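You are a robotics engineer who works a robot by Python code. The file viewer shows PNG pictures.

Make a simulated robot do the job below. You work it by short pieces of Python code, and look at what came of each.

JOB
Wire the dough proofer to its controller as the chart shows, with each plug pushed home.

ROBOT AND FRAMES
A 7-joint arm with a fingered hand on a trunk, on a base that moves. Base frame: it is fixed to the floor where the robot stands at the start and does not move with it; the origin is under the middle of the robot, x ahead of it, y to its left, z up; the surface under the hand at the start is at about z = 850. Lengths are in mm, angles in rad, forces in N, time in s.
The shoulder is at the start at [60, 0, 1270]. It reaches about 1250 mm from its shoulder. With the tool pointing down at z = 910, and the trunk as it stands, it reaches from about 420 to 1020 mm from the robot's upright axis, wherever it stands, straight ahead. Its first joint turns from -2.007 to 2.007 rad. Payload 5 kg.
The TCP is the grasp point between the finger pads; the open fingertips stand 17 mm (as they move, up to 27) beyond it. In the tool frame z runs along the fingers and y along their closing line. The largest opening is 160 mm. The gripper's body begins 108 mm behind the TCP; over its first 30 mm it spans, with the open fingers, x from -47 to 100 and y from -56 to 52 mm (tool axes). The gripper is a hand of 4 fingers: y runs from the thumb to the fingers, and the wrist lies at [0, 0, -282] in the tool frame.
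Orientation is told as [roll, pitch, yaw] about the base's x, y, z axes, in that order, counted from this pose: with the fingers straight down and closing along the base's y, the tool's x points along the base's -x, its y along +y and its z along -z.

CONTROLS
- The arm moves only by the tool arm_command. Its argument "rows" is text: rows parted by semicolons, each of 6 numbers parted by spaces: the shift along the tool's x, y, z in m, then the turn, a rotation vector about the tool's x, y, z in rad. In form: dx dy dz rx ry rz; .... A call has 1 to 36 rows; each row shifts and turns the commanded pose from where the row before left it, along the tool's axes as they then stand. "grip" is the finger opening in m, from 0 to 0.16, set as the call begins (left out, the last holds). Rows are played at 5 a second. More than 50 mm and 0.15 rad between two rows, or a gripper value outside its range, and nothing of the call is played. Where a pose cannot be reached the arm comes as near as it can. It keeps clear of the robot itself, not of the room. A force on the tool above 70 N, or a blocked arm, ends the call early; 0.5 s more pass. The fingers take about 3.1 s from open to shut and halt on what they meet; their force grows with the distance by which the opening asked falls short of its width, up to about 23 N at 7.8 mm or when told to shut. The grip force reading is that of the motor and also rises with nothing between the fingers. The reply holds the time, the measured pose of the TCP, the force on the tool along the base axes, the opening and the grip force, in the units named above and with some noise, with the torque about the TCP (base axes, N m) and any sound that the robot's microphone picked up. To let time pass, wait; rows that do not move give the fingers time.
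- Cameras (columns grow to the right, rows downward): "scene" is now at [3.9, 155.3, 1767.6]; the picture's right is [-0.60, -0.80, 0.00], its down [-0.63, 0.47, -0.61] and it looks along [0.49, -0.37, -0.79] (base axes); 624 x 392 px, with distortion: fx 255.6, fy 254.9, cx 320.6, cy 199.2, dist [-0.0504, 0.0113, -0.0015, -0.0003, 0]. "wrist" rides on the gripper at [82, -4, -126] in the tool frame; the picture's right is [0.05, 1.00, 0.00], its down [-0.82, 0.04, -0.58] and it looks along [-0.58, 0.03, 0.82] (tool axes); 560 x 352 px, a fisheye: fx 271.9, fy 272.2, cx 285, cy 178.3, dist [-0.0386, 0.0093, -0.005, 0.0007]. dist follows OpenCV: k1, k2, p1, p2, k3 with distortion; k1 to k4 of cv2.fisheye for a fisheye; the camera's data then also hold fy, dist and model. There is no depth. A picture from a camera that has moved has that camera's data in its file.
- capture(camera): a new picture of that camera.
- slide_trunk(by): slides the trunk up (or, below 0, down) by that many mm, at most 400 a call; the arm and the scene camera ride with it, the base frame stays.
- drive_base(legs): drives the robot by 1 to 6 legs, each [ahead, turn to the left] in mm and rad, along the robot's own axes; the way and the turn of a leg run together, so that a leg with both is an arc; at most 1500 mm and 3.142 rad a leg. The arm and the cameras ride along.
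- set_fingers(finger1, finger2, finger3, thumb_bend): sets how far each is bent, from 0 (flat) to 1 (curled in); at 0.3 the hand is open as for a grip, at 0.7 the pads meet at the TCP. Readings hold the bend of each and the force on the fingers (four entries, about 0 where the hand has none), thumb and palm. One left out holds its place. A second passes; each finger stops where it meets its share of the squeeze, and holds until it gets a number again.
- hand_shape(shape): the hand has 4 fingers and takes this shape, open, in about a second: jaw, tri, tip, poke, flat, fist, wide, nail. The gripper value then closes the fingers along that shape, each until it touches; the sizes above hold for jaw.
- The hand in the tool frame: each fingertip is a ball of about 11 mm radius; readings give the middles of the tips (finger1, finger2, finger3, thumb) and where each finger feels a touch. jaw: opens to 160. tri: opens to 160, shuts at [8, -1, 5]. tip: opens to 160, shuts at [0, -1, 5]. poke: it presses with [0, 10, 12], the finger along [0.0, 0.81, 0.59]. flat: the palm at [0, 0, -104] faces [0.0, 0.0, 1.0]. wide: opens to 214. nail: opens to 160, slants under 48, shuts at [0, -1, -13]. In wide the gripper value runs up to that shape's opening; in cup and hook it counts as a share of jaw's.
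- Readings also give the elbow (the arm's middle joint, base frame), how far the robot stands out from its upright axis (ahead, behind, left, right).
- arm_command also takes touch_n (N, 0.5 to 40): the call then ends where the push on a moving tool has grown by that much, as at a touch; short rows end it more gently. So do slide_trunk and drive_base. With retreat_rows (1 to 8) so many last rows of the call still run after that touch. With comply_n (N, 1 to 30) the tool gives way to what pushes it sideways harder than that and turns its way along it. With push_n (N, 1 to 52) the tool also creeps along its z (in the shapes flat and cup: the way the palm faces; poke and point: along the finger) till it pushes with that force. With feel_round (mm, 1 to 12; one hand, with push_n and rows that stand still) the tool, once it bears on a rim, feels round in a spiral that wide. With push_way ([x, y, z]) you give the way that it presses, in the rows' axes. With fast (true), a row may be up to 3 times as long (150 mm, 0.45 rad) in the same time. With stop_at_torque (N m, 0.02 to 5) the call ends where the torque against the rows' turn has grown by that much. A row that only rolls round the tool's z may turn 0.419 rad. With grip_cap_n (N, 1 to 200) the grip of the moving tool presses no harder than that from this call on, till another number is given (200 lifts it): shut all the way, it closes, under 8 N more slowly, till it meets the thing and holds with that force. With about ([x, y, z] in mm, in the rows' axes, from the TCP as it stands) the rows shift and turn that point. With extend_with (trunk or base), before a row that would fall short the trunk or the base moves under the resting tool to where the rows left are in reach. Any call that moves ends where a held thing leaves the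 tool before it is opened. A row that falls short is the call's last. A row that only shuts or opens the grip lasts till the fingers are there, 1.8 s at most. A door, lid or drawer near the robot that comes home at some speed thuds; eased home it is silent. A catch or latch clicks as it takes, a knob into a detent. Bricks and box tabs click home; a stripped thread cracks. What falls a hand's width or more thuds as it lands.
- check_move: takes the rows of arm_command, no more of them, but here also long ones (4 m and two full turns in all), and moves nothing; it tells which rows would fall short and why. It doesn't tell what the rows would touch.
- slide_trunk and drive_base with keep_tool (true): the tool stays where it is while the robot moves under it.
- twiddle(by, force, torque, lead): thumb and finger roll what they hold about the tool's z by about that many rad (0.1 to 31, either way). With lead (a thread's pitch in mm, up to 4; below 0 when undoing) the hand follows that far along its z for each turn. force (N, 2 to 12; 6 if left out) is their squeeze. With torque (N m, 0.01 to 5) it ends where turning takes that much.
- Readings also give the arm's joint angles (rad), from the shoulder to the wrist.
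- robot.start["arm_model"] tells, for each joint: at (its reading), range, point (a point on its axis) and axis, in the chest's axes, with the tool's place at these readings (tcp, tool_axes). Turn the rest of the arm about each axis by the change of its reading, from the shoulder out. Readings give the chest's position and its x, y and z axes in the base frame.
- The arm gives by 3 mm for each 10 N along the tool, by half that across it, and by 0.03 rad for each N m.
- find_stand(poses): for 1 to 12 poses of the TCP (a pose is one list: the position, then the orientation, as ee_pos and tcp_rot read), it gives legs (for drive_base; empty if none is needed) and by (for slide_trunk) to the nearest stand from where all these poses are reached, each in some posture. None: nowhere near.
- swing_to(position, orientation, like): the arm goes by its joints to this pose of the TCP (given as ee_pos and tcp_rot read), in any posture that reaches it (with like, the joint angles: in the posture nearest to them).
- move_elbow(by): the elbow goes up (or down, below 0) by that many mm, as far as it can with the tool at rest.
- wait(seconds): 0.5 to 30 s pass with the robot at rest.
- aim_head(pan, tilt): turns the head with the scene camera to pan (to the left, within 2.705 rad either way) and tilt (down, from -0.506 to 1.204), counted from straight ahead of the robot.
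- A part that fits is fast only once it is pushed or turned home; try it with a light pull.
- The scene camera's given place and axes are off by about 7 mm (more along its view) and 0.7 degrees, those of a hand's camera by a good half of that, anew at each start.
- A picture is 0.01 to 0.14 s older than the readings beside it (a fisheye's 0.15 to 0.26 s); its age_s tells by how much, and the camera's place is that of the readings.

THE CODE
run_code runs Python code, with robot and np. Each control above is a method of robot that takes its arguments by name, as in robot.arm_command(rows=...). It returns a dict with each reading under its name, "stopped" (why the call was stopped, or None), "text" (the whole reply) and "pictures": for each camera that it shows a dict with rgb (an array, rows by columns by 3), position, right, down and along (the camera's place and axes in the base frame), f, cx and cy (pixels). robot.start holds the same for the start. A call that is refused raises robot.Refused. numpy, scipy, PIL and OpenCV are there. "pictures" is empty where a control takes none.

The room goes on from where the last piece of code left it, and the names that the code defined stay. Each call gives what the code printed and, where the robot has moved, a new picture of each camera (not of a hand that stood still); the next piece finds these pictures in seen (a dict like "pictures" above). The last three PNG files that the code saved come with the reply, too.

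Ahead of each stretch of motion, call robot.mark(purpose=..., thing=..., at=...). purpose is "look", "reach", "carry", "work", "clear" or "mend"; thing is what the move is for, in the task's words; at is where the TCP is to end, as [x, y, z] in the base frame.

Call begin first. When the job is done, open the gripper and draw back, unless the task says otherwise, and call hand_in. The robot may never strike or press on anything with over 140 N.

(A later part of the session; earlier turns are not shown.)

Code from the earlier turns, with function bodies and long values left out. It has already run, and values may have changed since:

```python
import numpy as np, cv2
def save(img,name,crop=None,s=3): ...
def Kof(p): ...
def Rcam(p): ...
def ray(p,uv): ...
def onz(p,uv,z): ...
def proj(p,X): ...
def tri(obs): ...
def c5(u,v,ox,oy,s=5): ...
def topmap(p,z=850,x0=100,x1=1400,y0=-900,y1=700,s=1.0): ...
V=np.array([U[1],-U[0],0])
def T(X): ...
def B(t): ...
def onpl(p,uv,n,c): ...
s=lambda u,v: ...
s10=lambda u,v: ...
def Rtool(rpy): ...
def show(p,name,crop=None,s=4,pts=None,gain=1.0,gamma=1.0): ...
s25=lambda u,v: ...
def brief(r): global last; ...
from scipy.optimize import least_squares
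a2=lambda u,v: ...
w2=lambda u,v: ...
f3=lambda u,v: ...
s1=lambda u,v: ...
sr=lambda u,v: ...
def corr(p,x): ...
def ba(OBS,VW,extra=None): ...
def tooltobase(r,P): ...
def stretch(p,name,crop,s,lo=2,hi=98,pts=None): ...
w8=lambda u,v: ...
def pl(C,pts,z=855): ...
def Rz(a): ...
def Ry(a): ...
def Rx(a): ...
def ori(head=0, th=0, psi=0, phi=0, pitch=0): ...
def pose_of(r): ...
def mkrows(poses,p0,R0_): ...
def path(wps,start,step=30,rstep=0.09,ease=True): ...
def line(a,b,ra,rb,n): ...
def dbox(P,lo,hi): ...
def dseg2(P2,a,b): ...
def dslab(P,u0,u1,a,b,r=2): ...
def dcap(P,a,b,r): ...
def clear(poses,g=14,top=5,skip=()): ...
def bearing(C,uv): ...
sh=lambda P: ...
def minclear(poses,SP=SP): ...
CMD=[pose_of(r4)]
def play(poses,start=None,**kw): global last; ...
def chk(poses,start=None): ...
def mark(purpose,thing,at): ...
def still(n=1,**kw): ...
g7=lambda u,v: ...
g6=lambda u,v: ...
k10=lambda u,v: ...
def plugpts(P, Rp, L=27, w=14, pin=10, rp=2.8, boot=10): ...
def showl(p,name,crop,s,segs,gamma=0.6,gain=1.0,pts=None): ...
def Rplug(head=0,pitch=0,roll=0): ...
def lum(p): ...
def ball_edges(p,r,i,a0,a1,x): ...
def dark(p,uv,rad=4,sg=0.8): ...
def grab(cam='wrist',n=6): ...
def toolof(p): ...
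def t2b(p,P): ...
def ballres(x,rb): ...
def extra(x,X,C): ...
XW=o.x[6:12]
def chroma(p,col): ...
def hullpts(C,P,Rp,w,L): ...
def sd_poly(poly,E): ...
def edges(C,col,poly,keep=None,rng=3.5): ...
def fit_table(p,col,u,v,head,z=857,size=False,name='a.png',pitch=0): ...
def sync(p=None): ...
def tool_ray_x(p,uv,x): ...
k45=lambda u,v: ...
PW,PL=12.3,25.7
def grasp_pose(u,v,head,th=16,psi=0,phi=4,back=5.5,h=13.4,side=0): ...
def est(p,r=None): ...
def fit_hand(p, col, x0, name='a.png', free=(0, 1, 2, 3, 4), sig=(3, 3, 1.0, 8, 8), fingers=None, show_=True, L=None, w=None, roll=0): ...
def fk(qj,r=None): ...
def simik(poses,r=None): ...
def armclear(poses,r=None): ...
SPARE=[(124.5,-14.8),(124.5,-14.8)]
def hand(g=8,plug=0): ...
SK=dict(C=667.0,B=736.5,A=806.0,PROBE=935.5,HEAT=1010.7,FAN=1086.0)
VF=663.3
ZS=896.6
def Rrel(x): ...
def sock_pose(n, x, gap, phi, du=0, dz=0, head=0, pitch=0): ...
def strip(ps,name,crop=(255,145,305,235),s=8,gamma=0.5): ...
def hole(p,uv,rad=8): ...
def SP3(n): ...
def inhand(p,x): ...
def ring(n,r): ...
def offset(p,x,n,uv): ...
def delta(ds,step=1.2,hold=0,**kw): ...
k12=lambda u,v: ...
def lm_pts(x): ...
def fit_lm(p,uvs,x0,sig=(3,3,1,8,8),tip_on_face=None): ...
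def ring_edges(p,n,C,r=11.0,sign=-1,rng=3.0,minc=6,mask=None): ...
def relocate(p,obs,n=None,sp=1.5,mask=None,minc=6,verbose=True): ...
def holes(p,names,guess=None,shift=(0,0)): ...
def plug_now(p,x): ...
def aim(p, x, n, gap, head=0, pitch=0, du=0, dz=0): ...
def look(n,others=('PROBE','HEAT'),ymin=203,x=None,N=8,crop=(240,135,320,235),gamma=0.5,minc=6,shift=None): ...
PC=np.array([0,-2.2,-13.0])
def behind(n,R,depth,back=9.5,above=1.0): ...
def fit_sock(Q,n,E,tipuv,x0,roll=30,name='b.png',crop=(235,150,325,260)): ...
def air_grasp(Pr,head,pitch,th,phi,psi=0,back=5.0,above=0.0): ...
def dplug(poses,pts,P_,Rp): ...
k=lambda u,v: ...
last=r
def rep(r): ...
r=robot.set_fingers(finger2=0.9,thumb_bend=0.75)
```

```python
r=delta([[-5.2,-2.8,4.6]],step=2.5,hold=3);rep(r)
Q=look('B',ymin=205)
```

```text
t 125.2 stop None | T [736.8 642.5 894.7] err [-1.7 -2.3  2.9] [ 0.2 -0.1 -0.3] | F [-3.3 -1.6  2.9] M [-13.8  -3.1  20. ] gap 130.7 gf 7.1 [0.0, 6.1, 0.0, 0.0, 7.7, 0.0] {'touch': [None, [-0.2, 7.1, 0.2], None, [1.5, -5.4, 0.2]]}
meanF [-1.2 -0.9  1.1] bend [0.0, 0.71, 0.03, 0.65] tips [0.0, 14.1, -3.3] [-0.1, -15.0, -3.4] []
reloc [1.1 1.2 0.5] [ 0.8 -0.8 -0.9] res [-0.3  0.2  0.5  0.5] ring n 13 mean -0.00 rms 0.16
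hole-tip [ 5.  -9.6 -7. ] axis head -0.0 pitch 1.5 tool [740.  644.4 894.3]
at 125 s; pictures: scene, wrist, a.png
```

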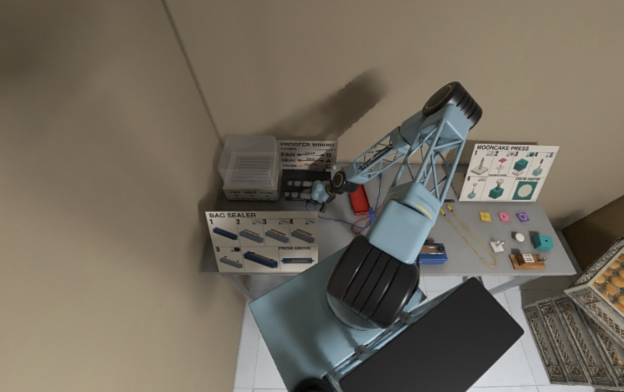

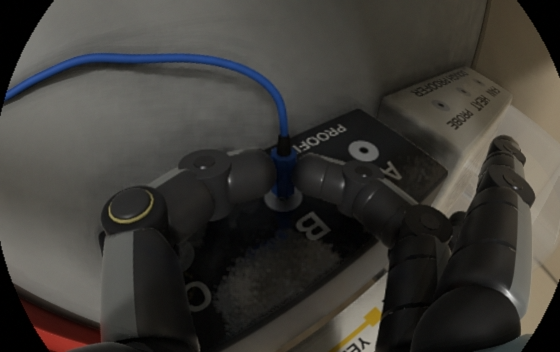

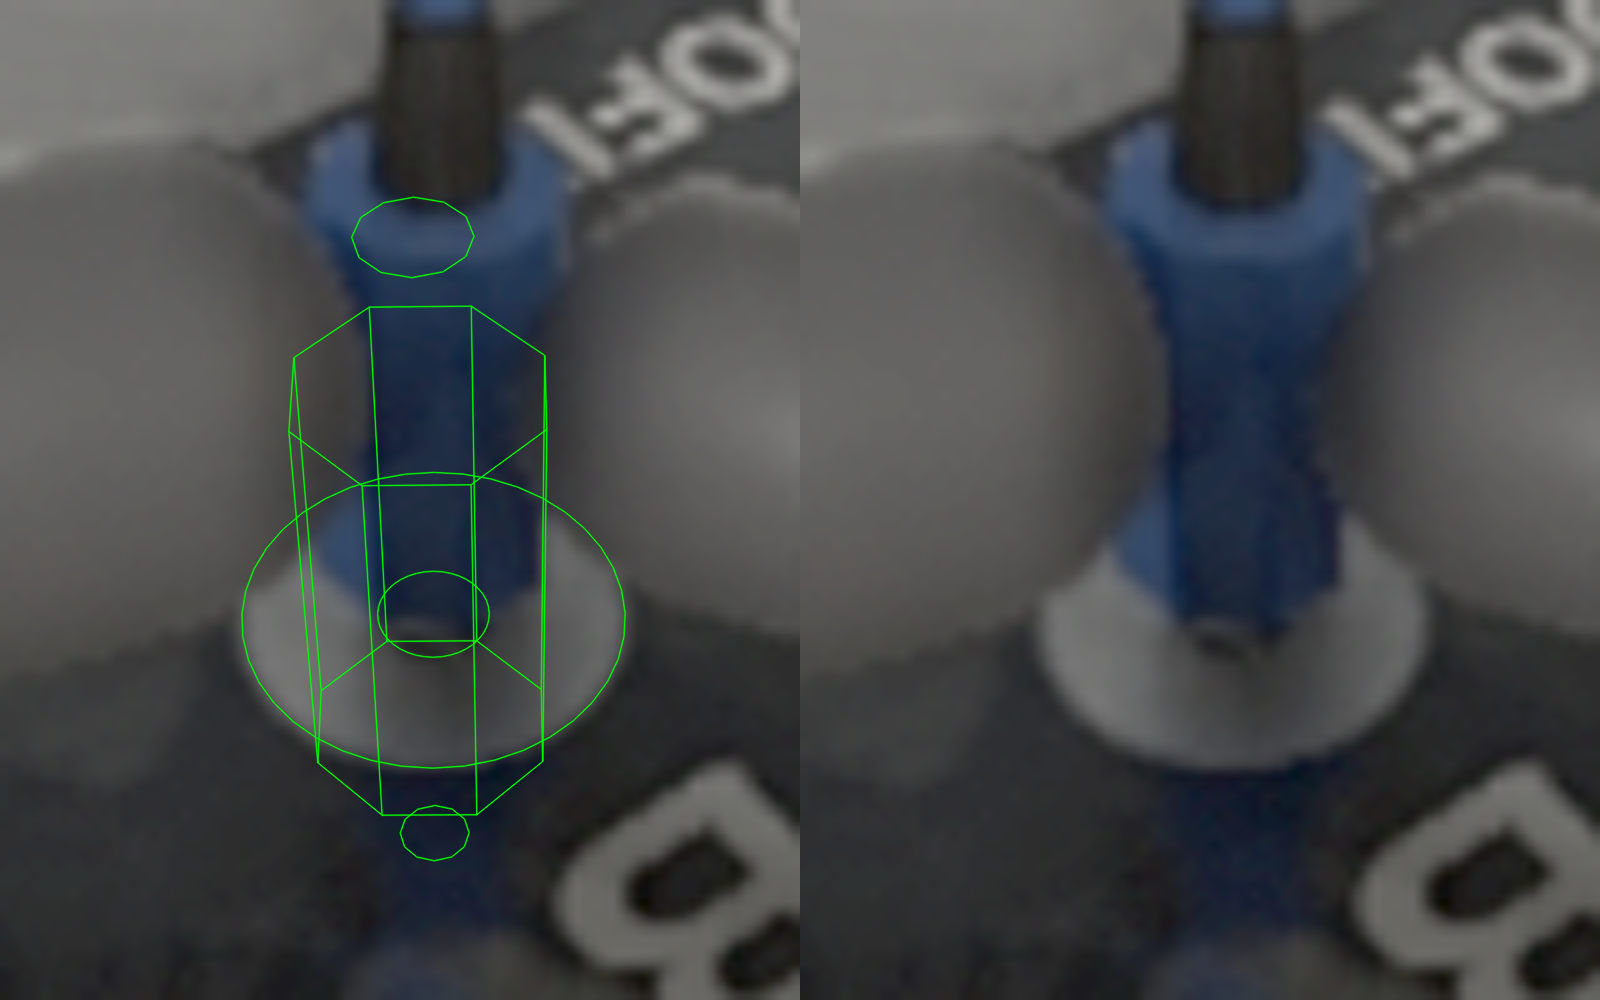

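```python
print(Q['r'].keys())
r=robot.wait(seconds=0.5);brief(r);rep(r);print(r['finger forces'],r['touch'])
Q=look('B',ymin=195,crop=(240,115,320,215))
print(T(t2b(Q,r['fingertips'][1])),T(t2b(Q,r['fingertips'][3])))
```

```text
dict_keys(['stopped', 'text', 'taken', 'pictures'])
t 125.7 stop None | T [736.2 642.2 894.7] rpy [0.636, -0.128, -0.729] | F(T) [-4.3 -2.3  5.3] M [-0.01, -0.01, 0.0] gap 129.4 gf 6.9
meanF [-4.8 -1.9  3.6] bend [0.0, 0.71, 0.03, 0.83] tips [-0.2, 15.3, -3.2] [-0.2, -13.8, -3.3] []
[0.0, 5.4, 0.0, 0.0, 9.0, 0.1] [None, [0.0, 8.2, 1.2], None, [-0.6, -5.5, -0.9]]
reloc [0.5 1.1 1.4] [ 2.1 -2.  -2. ] res [0.4 0.7 0.3 0.9] ring n 22 mean -0.00 rms 0.10
hole-tip [ 6.5 -9.1 -7.6] axis head -0.0 pitch 1.5 tool [738.5 643.9 894.9]
[748.9 644.4 906.5] [725.4 642.7 889.3]
at 126 s; pictures: scene, wrist, a.png
```

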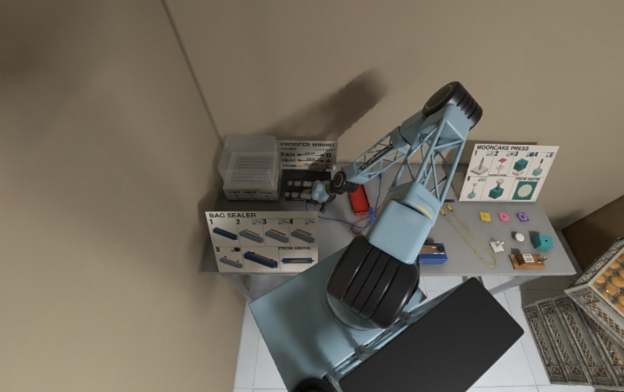

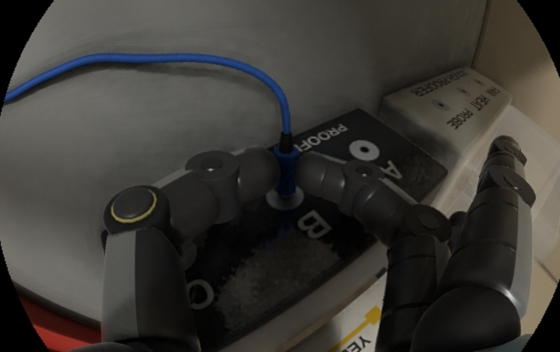

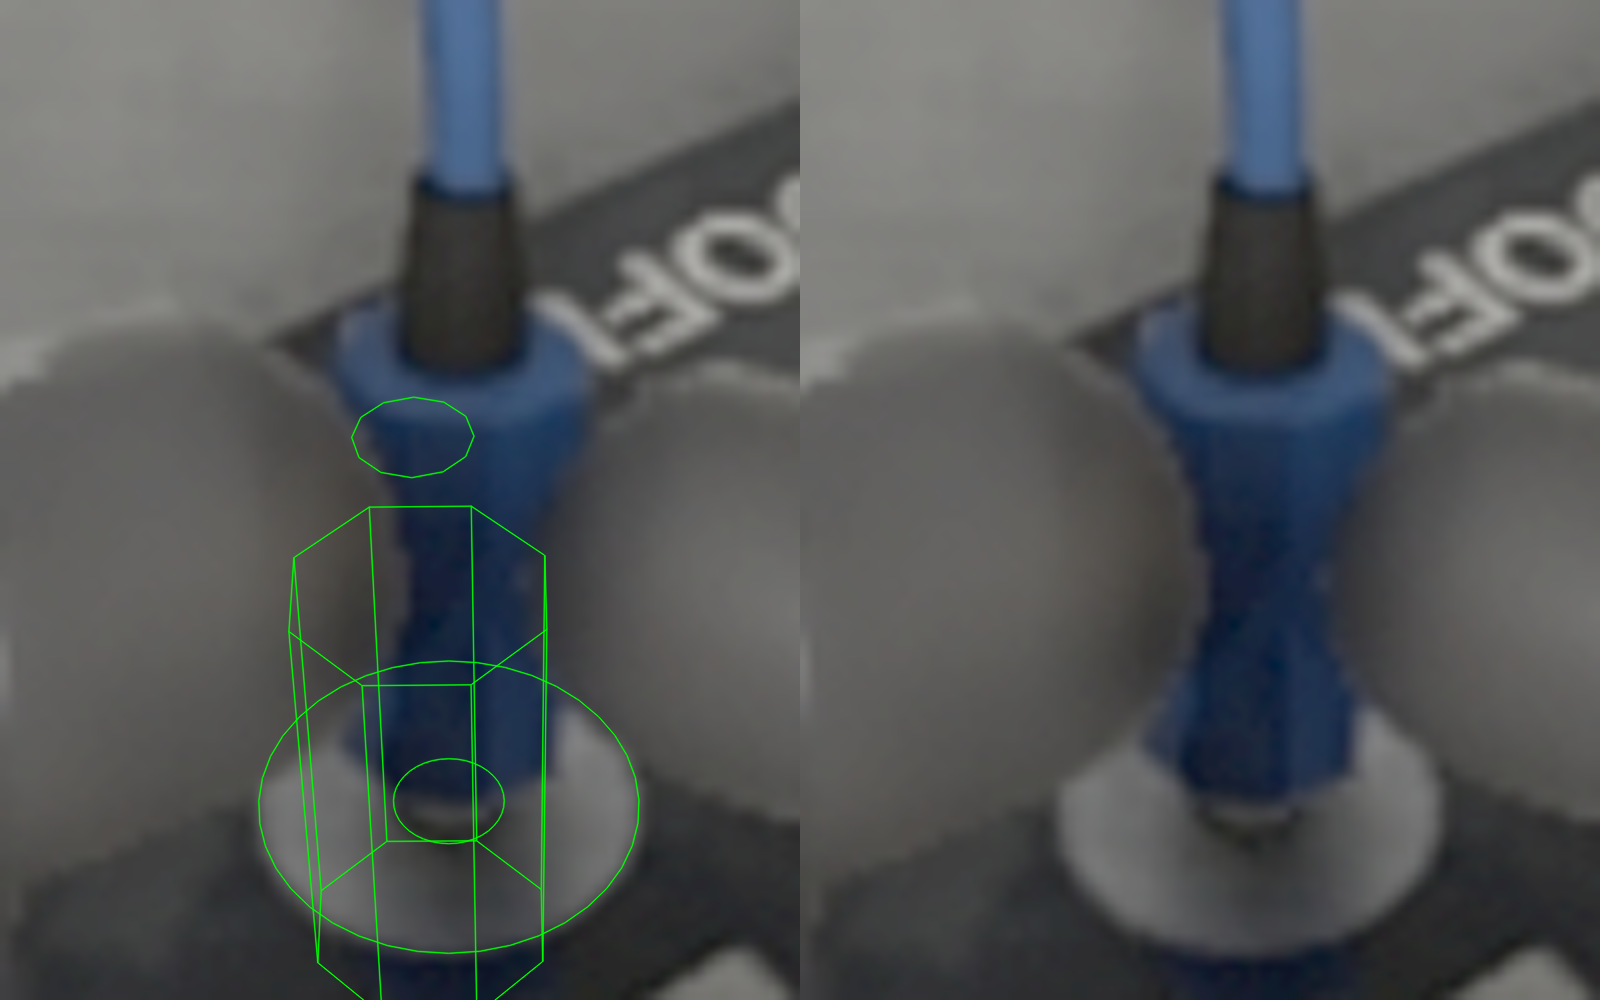

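```python
SPARE[:]=[(105,-1),(105,-1)]
def back_pose(n,dist,th,psi,phi,du=0,dz=0):
    R=ori(0,th,psi,phi);return B([SK[n]+du,VF-dist,ZS+dz])-R@PC,R
for th,psi,phi in ((14,7,25),(14,7,10),(14,5,36),(20,7,25)):
    print(th,psi,phi,clear([back_pose('B',33,th,psi,phi)],6,6))
SPARE[:]=[(124,-14),(124,-14)]
CMD0=CMD[0]
q,R=toolof(Q)
off=B([738.5,644.7,891.8])  # commanded pose in reported frame
print(T(CMD[0][0]),T(q))
w1=(B([736.5,641,894])-R@PC,R)
w2=back_pose('B',41,14,6,28,dz=-6)
pp=path([w1,w2],(q,R),step=4,rstep=0.04);print(len(pp),clear(pp,20,6),[T(p[0]) for p in (w1,w2)])
```

```text
14 7 25 ['f3/ctrl 3@0', 'th/ctrl 16@0', 'th/table 21@0', 'palm/ctrl 23@0', 'f2/ctrl 24@0', 'f3/prf 33@0']
14 7 10 ['f3/ctrl 3@0', 'th/ctrl 16@0', 'f2/ctrl 24@0', 'f3/prf 26@0', 'th/table 32@0', 'f1/table 34@0']
14 5 36 ['f3/ctrl 1@0', 'palm/ctrl 12@0', 'th/table 14@0', 'th/ctrl 17@0', 'f2/ctrl 23@0', 'f3/prf 43@0']
20 7 25 ['f3/ctrl 3@0', 'th/ctrl 17@0', 'th/table 21@0', 'f2/ctrl 23@0', 'palm/ctrl 30@0', 'f3/prf 34@0']
[738.6 644.7 891.8] [738.5 643.9 894.9]
11 ['palm/ctrl 1@3', 'f3/ctrl 4@6', 'th/table 7@4', 'f2/ctrl 9@0', 'th/ctrl 11@0', 'f3/prf 29@7'] [array([745.7, 643.7, 885. ]), array([744.6, 625.2, 880.6])]
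at 126 s; pictures: none, as the robot has not moved
```

```python
mark('mend','blue plug in socket B: regrip behind its body',[744.6,625.2,880.6])
CMD[0]=(B([740.3,645.7,892.5]),R)
w1=(B([734.5,635,897])-R@PC,ori(0,13,-1,35))
pp=path([w1,w2],CMD[0],step=4,rstep=0.04);print(len(pp),clear(pp,20,6))
r=play([CMD[0]]*3+pp+[pp[-1]]*2,grip=0.02);rep(r)
Q=look('B',ymin=195,crop=(235,135,335,255))
```

```text
9 ['palm/ctrl 6@0', 'f2/ctrl 9@0', 'f3/ctrl 9@5', 'th/table 10@8', 'th/ctrl 11@0', 'f3/prf 31@6']
t 129.0 stop None | T [741.5 622.6 880.2] err [-3.1 -2.6 -0.4] [ 0.2 -0.1  0. ] | F [-0.5 -0.5  0.7] M [0. 0. 0.] gap 21.6 gf 0.2 [0.0, 0.0, 0.0, 0.1, 0.0, 0.0] {}
meanF [-0.3 -0.2 -0.2] bend [0.02, 0.7, 0.01, 0.56] tips [0.5, 20.9, -12.3] [-0.4, -21.7, -13.6] []
reloc [ 1.5 -0.3  0.5] [ 0.5 -0.6 -2.1] res [-0.5  0.6 -0.2  0.7] ring n 35 mean -0.04 rms 0.18
hole-tip [-4.1 12.5  1.6] axis head 7.0 pitch 8.0 tool [744.3 623.  881.4]
at 129 s; pictures: scene, wrist, a.png
```

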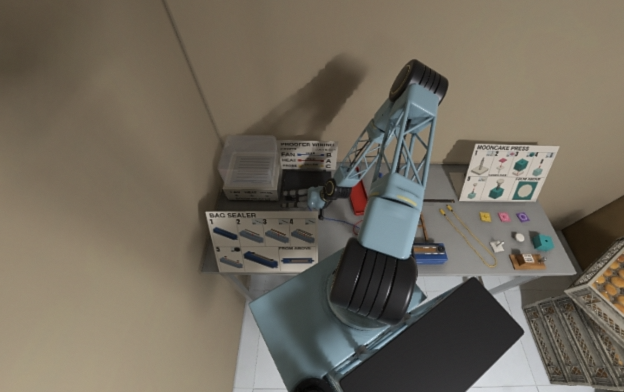

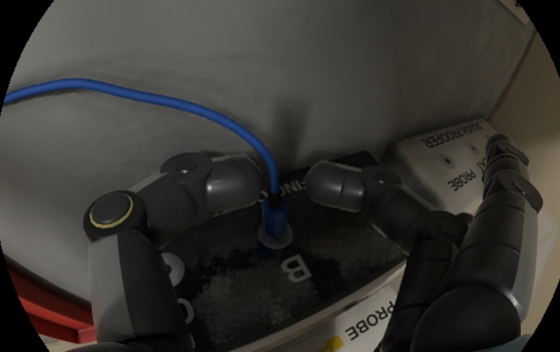

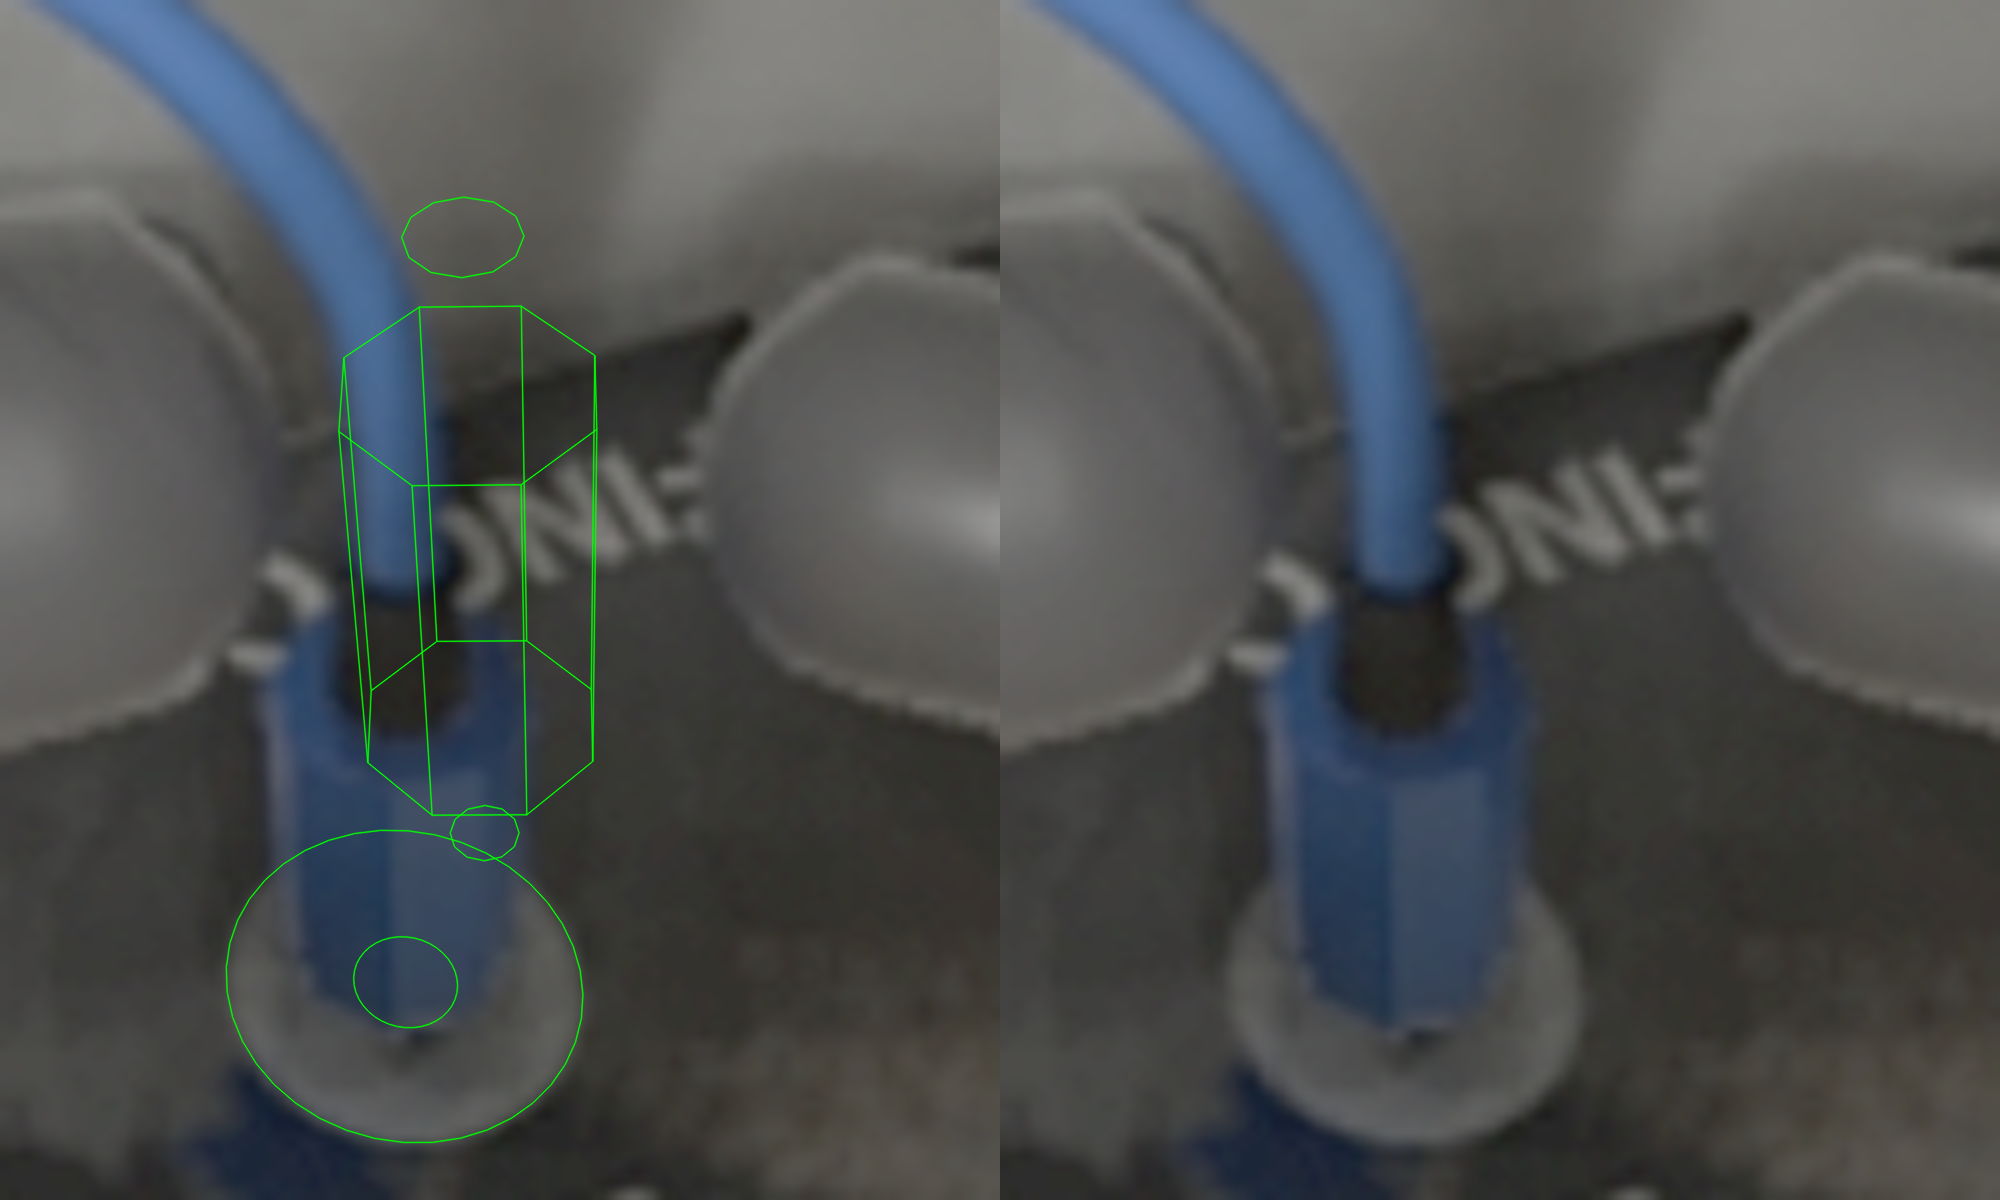

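```python
def fit_in(Q,n,col,x0=(5,0,0,30),name='a.png',mask=None,L=None,crop=None,piv=2.0):
    # plug sitting in socket n: gap of front face, head, pitch, roll
    C=corr(Q,XW);L=L or PL;x=np.array(x0,float)
    def pose(x):
        Rp=Rplug(x[1],x[2],x[3]);return SP3(n)+piv*V-(piv+x[0]+L)*Rp[:,0],Rp
    ft=last['fingertips'];bs=[(proj(C,t2b(Q,ft[i])),rr*272/np.linalg.norm(t2b(Q,ft[i])-C['position'])) for i,rr in ((1,12),(3,13.2))]
    for it in range(5):
        P_,Rp=pose(x);qq,h=hullpts(C,P_,Rp,PW+0.2,L);bo=proj(C,P_-6*Rp[:,0]);sc=272/np.linalg.norm(P_-C['position'])
        E=edges(C,col,qq[h],lambda m,n_:np.linalg.norm(m-bo)>5.2*sc and all(np.linalg.norm(m-c)>rr+1.5 for c,rr in bs))
        def res(y):
            qq,h=hullpts(C,*pose(y),PW+0.2,L);return np.r_[sd_poly(qq[h],E)/0.5,(y-x0)/np.array([5,15,15,30])]
        o=least_squares(res,x,loss='soft_l1');x=o.x
    print('in-socket gap,head,pitch,roll',np.round(x,2).tolist(),'+-',np.sqrt(np.diag(np.linalg.inv(o.jac.T@o.jac))),'n',len(E),'rms %.2f'%(0.5*np.sqrt(np.mean(o.fun[:-4]**2))))
    P_,Rp=pose(x);c=qq.mean(0).astype(int);crop=np.array(crop if crop is not None else (c[0]-35,c[1]-45,c[0]+35,c[1]+35))
    showl(C,name,crop,12,plugpts(P_,Rp,L=L,w=PW,rp=2.0)+[ring(n,11)],gamma=0.5)
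    return x,P_,Rp
x,P_,Rp=fit_in(Q,'B','blue',(5,0,3,50))
print(T(P_),T(t2b(Q,PC)))
```

```text
in-socket gap,head,pitch,roll [6.25, 6.5, 3.71, 54.88] +- [0.8 1.  1.9 3.3] n 48 rms 0.29
[732.7 631.6 894.4] [736.2 620.1 891.4]
at 129 s; pictures: a.png
```

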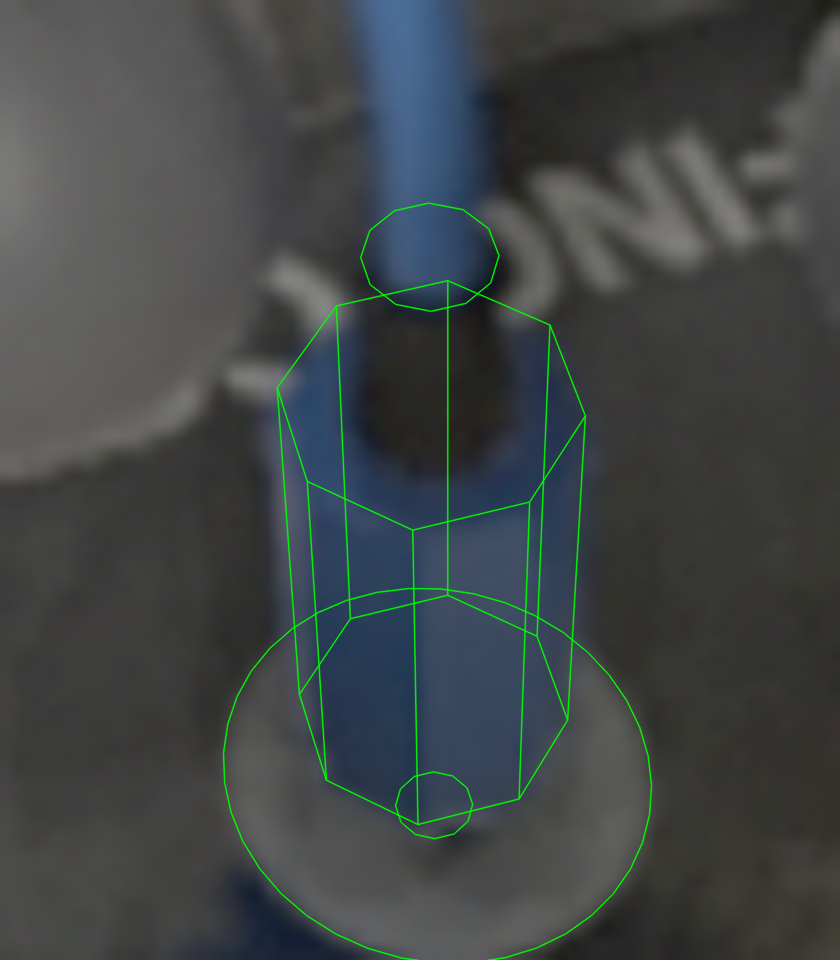

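```python
CMD[0]=toolof(Q)
w=back_pose('B',41,14,7,27,du=-1.5,dz=-0.6)
pp=path([w],CMD[0],step=3,rstep=0.03)
r=play(pp+[pp[-1]]*6,grip=0.0);rep(r);print(r['fingertips'])
Q=look('B',ymin=205,crop=(235,150,335,260));print(T(t2b(Q,PC)))
```

```text
t 131.0 stop None | T [741.2 625.8 885.1] err [-1.8  0.7 -0.8] [-0.  -0.   0.1] | F [-1.  -0.2  0.1] M [ 20.  -24.5 -20. ] gap 0.5 gf 22.5 [0.1, 17.2, 0.1, 0.1, 18.6, 0.0] {'touch': [None, [-1.3, 0.4, -12.9], None, [-1.2, -5.8, -13.1]]}
meanF [-0.3  0.2 -0. ] bend [0.2, 0.76, 0.21, 0.87] tips [-0.1, 8.3, -13.3] [-0.1, -15.0, -15.5] []
[[29.4, 102.5, 1.3], [-0.1, 8.3, -13.3], [-30.3, 102.3, 1.1], [-0.1, -15.0, -15.5]]
reloc [0.9 1.2 1.5] [-0.2 -0.3 -6.6] res [-0.2  0.2 -7.   1.1] ring n 34 mean -0.05 rms 0.13
hole-tip [-4.  10.2 -3.4] axis head 7.9 pitch 8.4 tool [743.5 625.4 886. ]
[735.5 622.5 896.1]
at 131 s; pictures: scene, wrist, a.png
```

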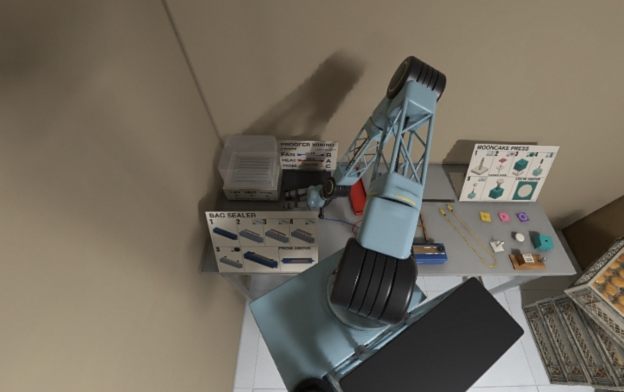

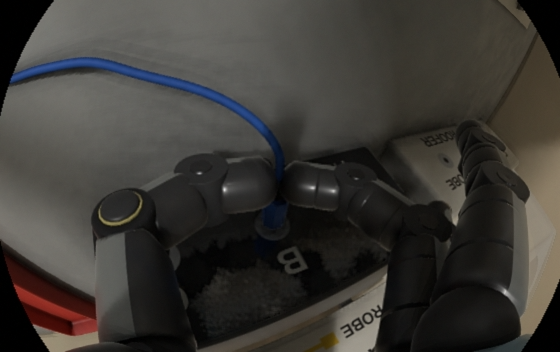

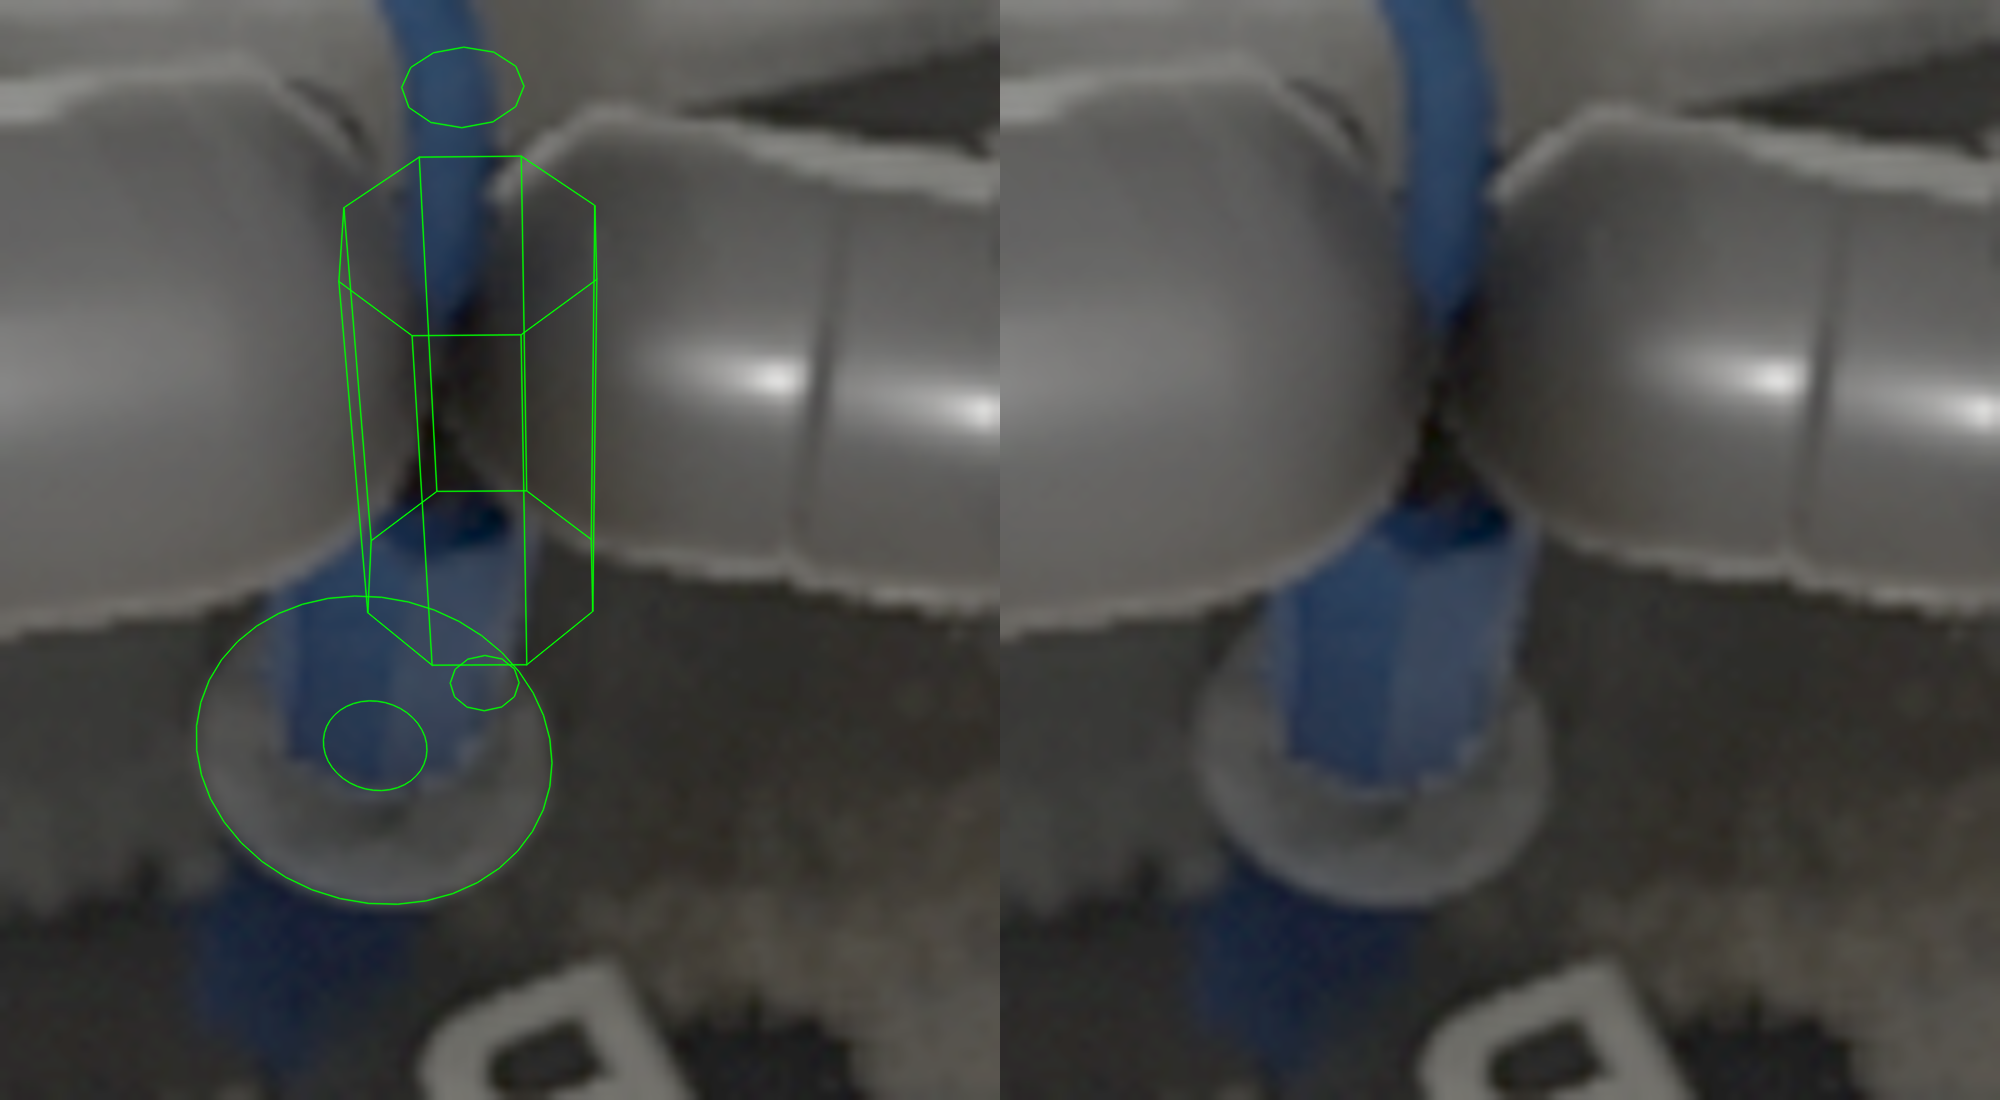

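```python
mark('work','blue plug home into socket B',T(CMD[0][0])+[2,12,0])
r=delta([[1.8,2,0],[1.8,10,0]],step=1.6,hold=3,touch_n=20);rep(r)
Q=look('B',others=('PROBE',),ymin=205,crop=(235,150,335,260));print(T(t2b(Q,PC)))
```

```text
t 133.2 stop None | T [742.4 633.  883.1] err [-2.5 -2.1 -2.8] [ 0.1 -0.  -0. ] | F [-1.3 -9.4  0. ] M [-105.9   19.6 -110. ] gap 0.9 gf 22.9 [0.0, 18.6, 0.0, 0.0, 20.2, 0.0] {'touch': [None, [-1.2, 1.2, -13.1], None, [-2.4, -6.0, -13.2]]}
meanF [-1.2 -9.1 -0.2] bend [0.27, 0.76, 0.27, 0.87] tips [-0.1, 8.3, -13.3] [-0.1, -15.0, -15.5] ['heard: snap']
reloc [ 0.6 -0.1  1.6] [ 1.4 -2.  -0.7] res [0.6 4.9] ring n 31 mean 0.08 rms 0.46
hole-tip [-4.9  3.7 -2.4] axis head 8.0 pitch 8.4 tool [744.4 631.9 885.1]
[736.4 629.  895.1]
at 133 s; pictures: scene, wrist, a.png
```

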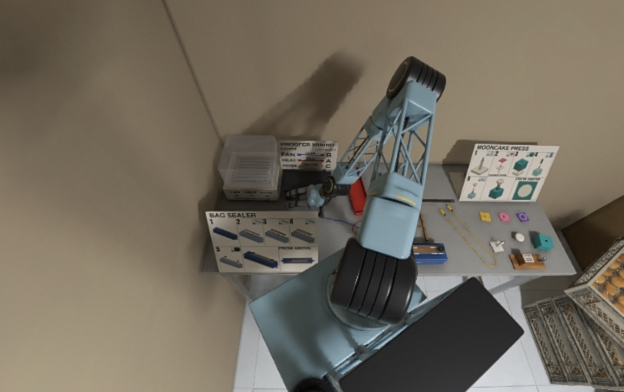

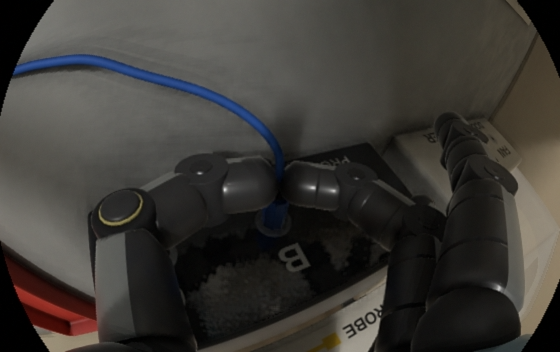

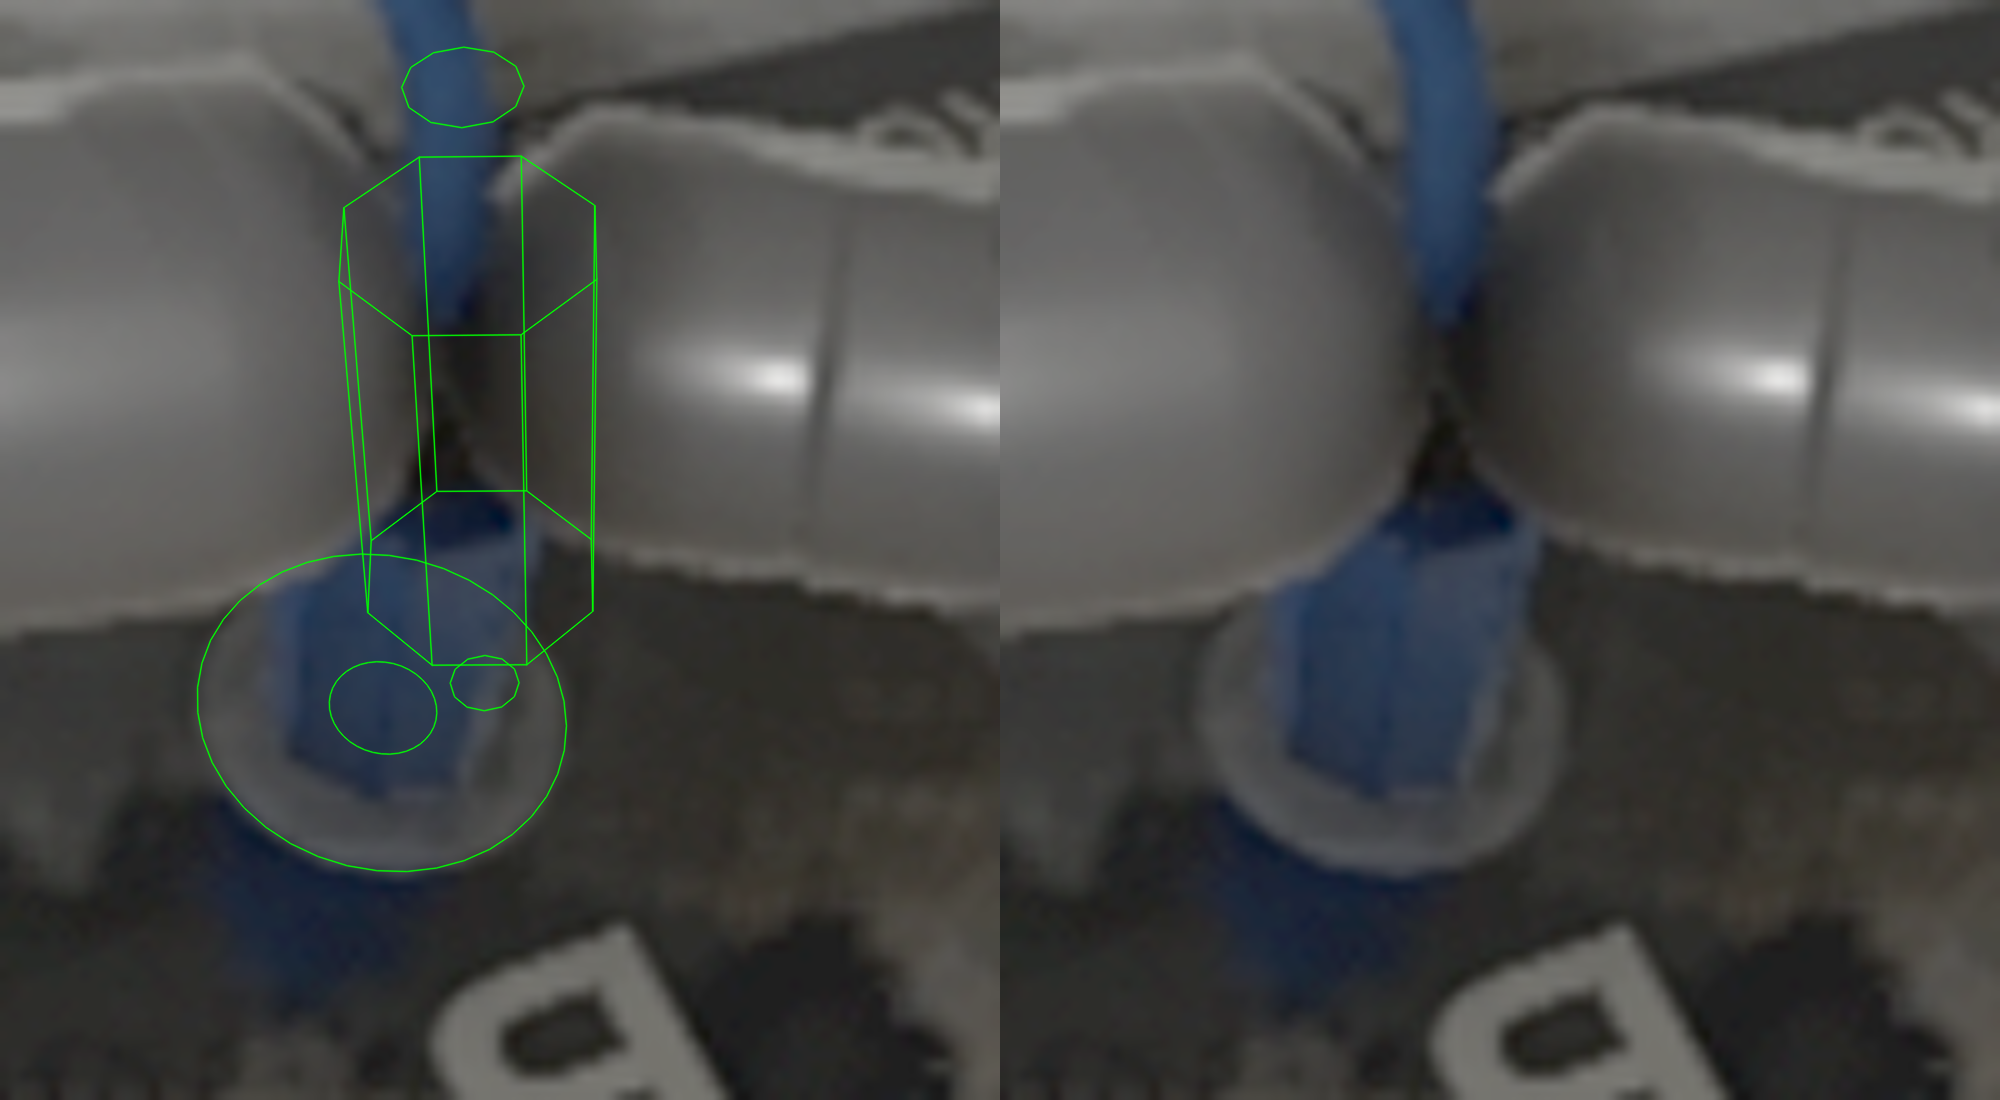

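```python
r=delta([[0,-5.5,0]],step=1.8,hold=3);rep(r)
Q=look('B',others=('PROBE',),ymin=205,crop=(235,150,335,260));print(T(t2b(Q,PC)))
```

```text
t 134.7 stop None | T [742.1 629.9 884.7] err [-2.7  0.2 -1.2] [ 0. -0.  0.] | F [-0.8  1.6 -0.1] M [ 32.9  14.7 -40. ] gap 0.5 gf 23.2 [0.1, 17.2, 0.0, 0.1, 19.2, 0.1] {'touch': [None, [0.9, 0.0, -12.2], None, [-1.4, -6.0, -12.9]]}
meanF [-1.1  0.8 -0.3] bend [0.27, 0.76, 0.27, 0.87] tips [-0.1, 8.3, -13.3] [-0.1, -15.0, -15.5] []
reloc [ 5.7 -4.6  0.1] [0.2 0.  0.9] res [ 0.3 -0.2] ring n 5 mean 0.00 rms 0.00
hole-tip [-10.5   9.   -1.9] axis head 8.3 pitch 8.3 tool [749.8 626.6 884.6]
[741.8 623.8 894.7]
at 135 s; pictures: scene, wrist, a.png
```

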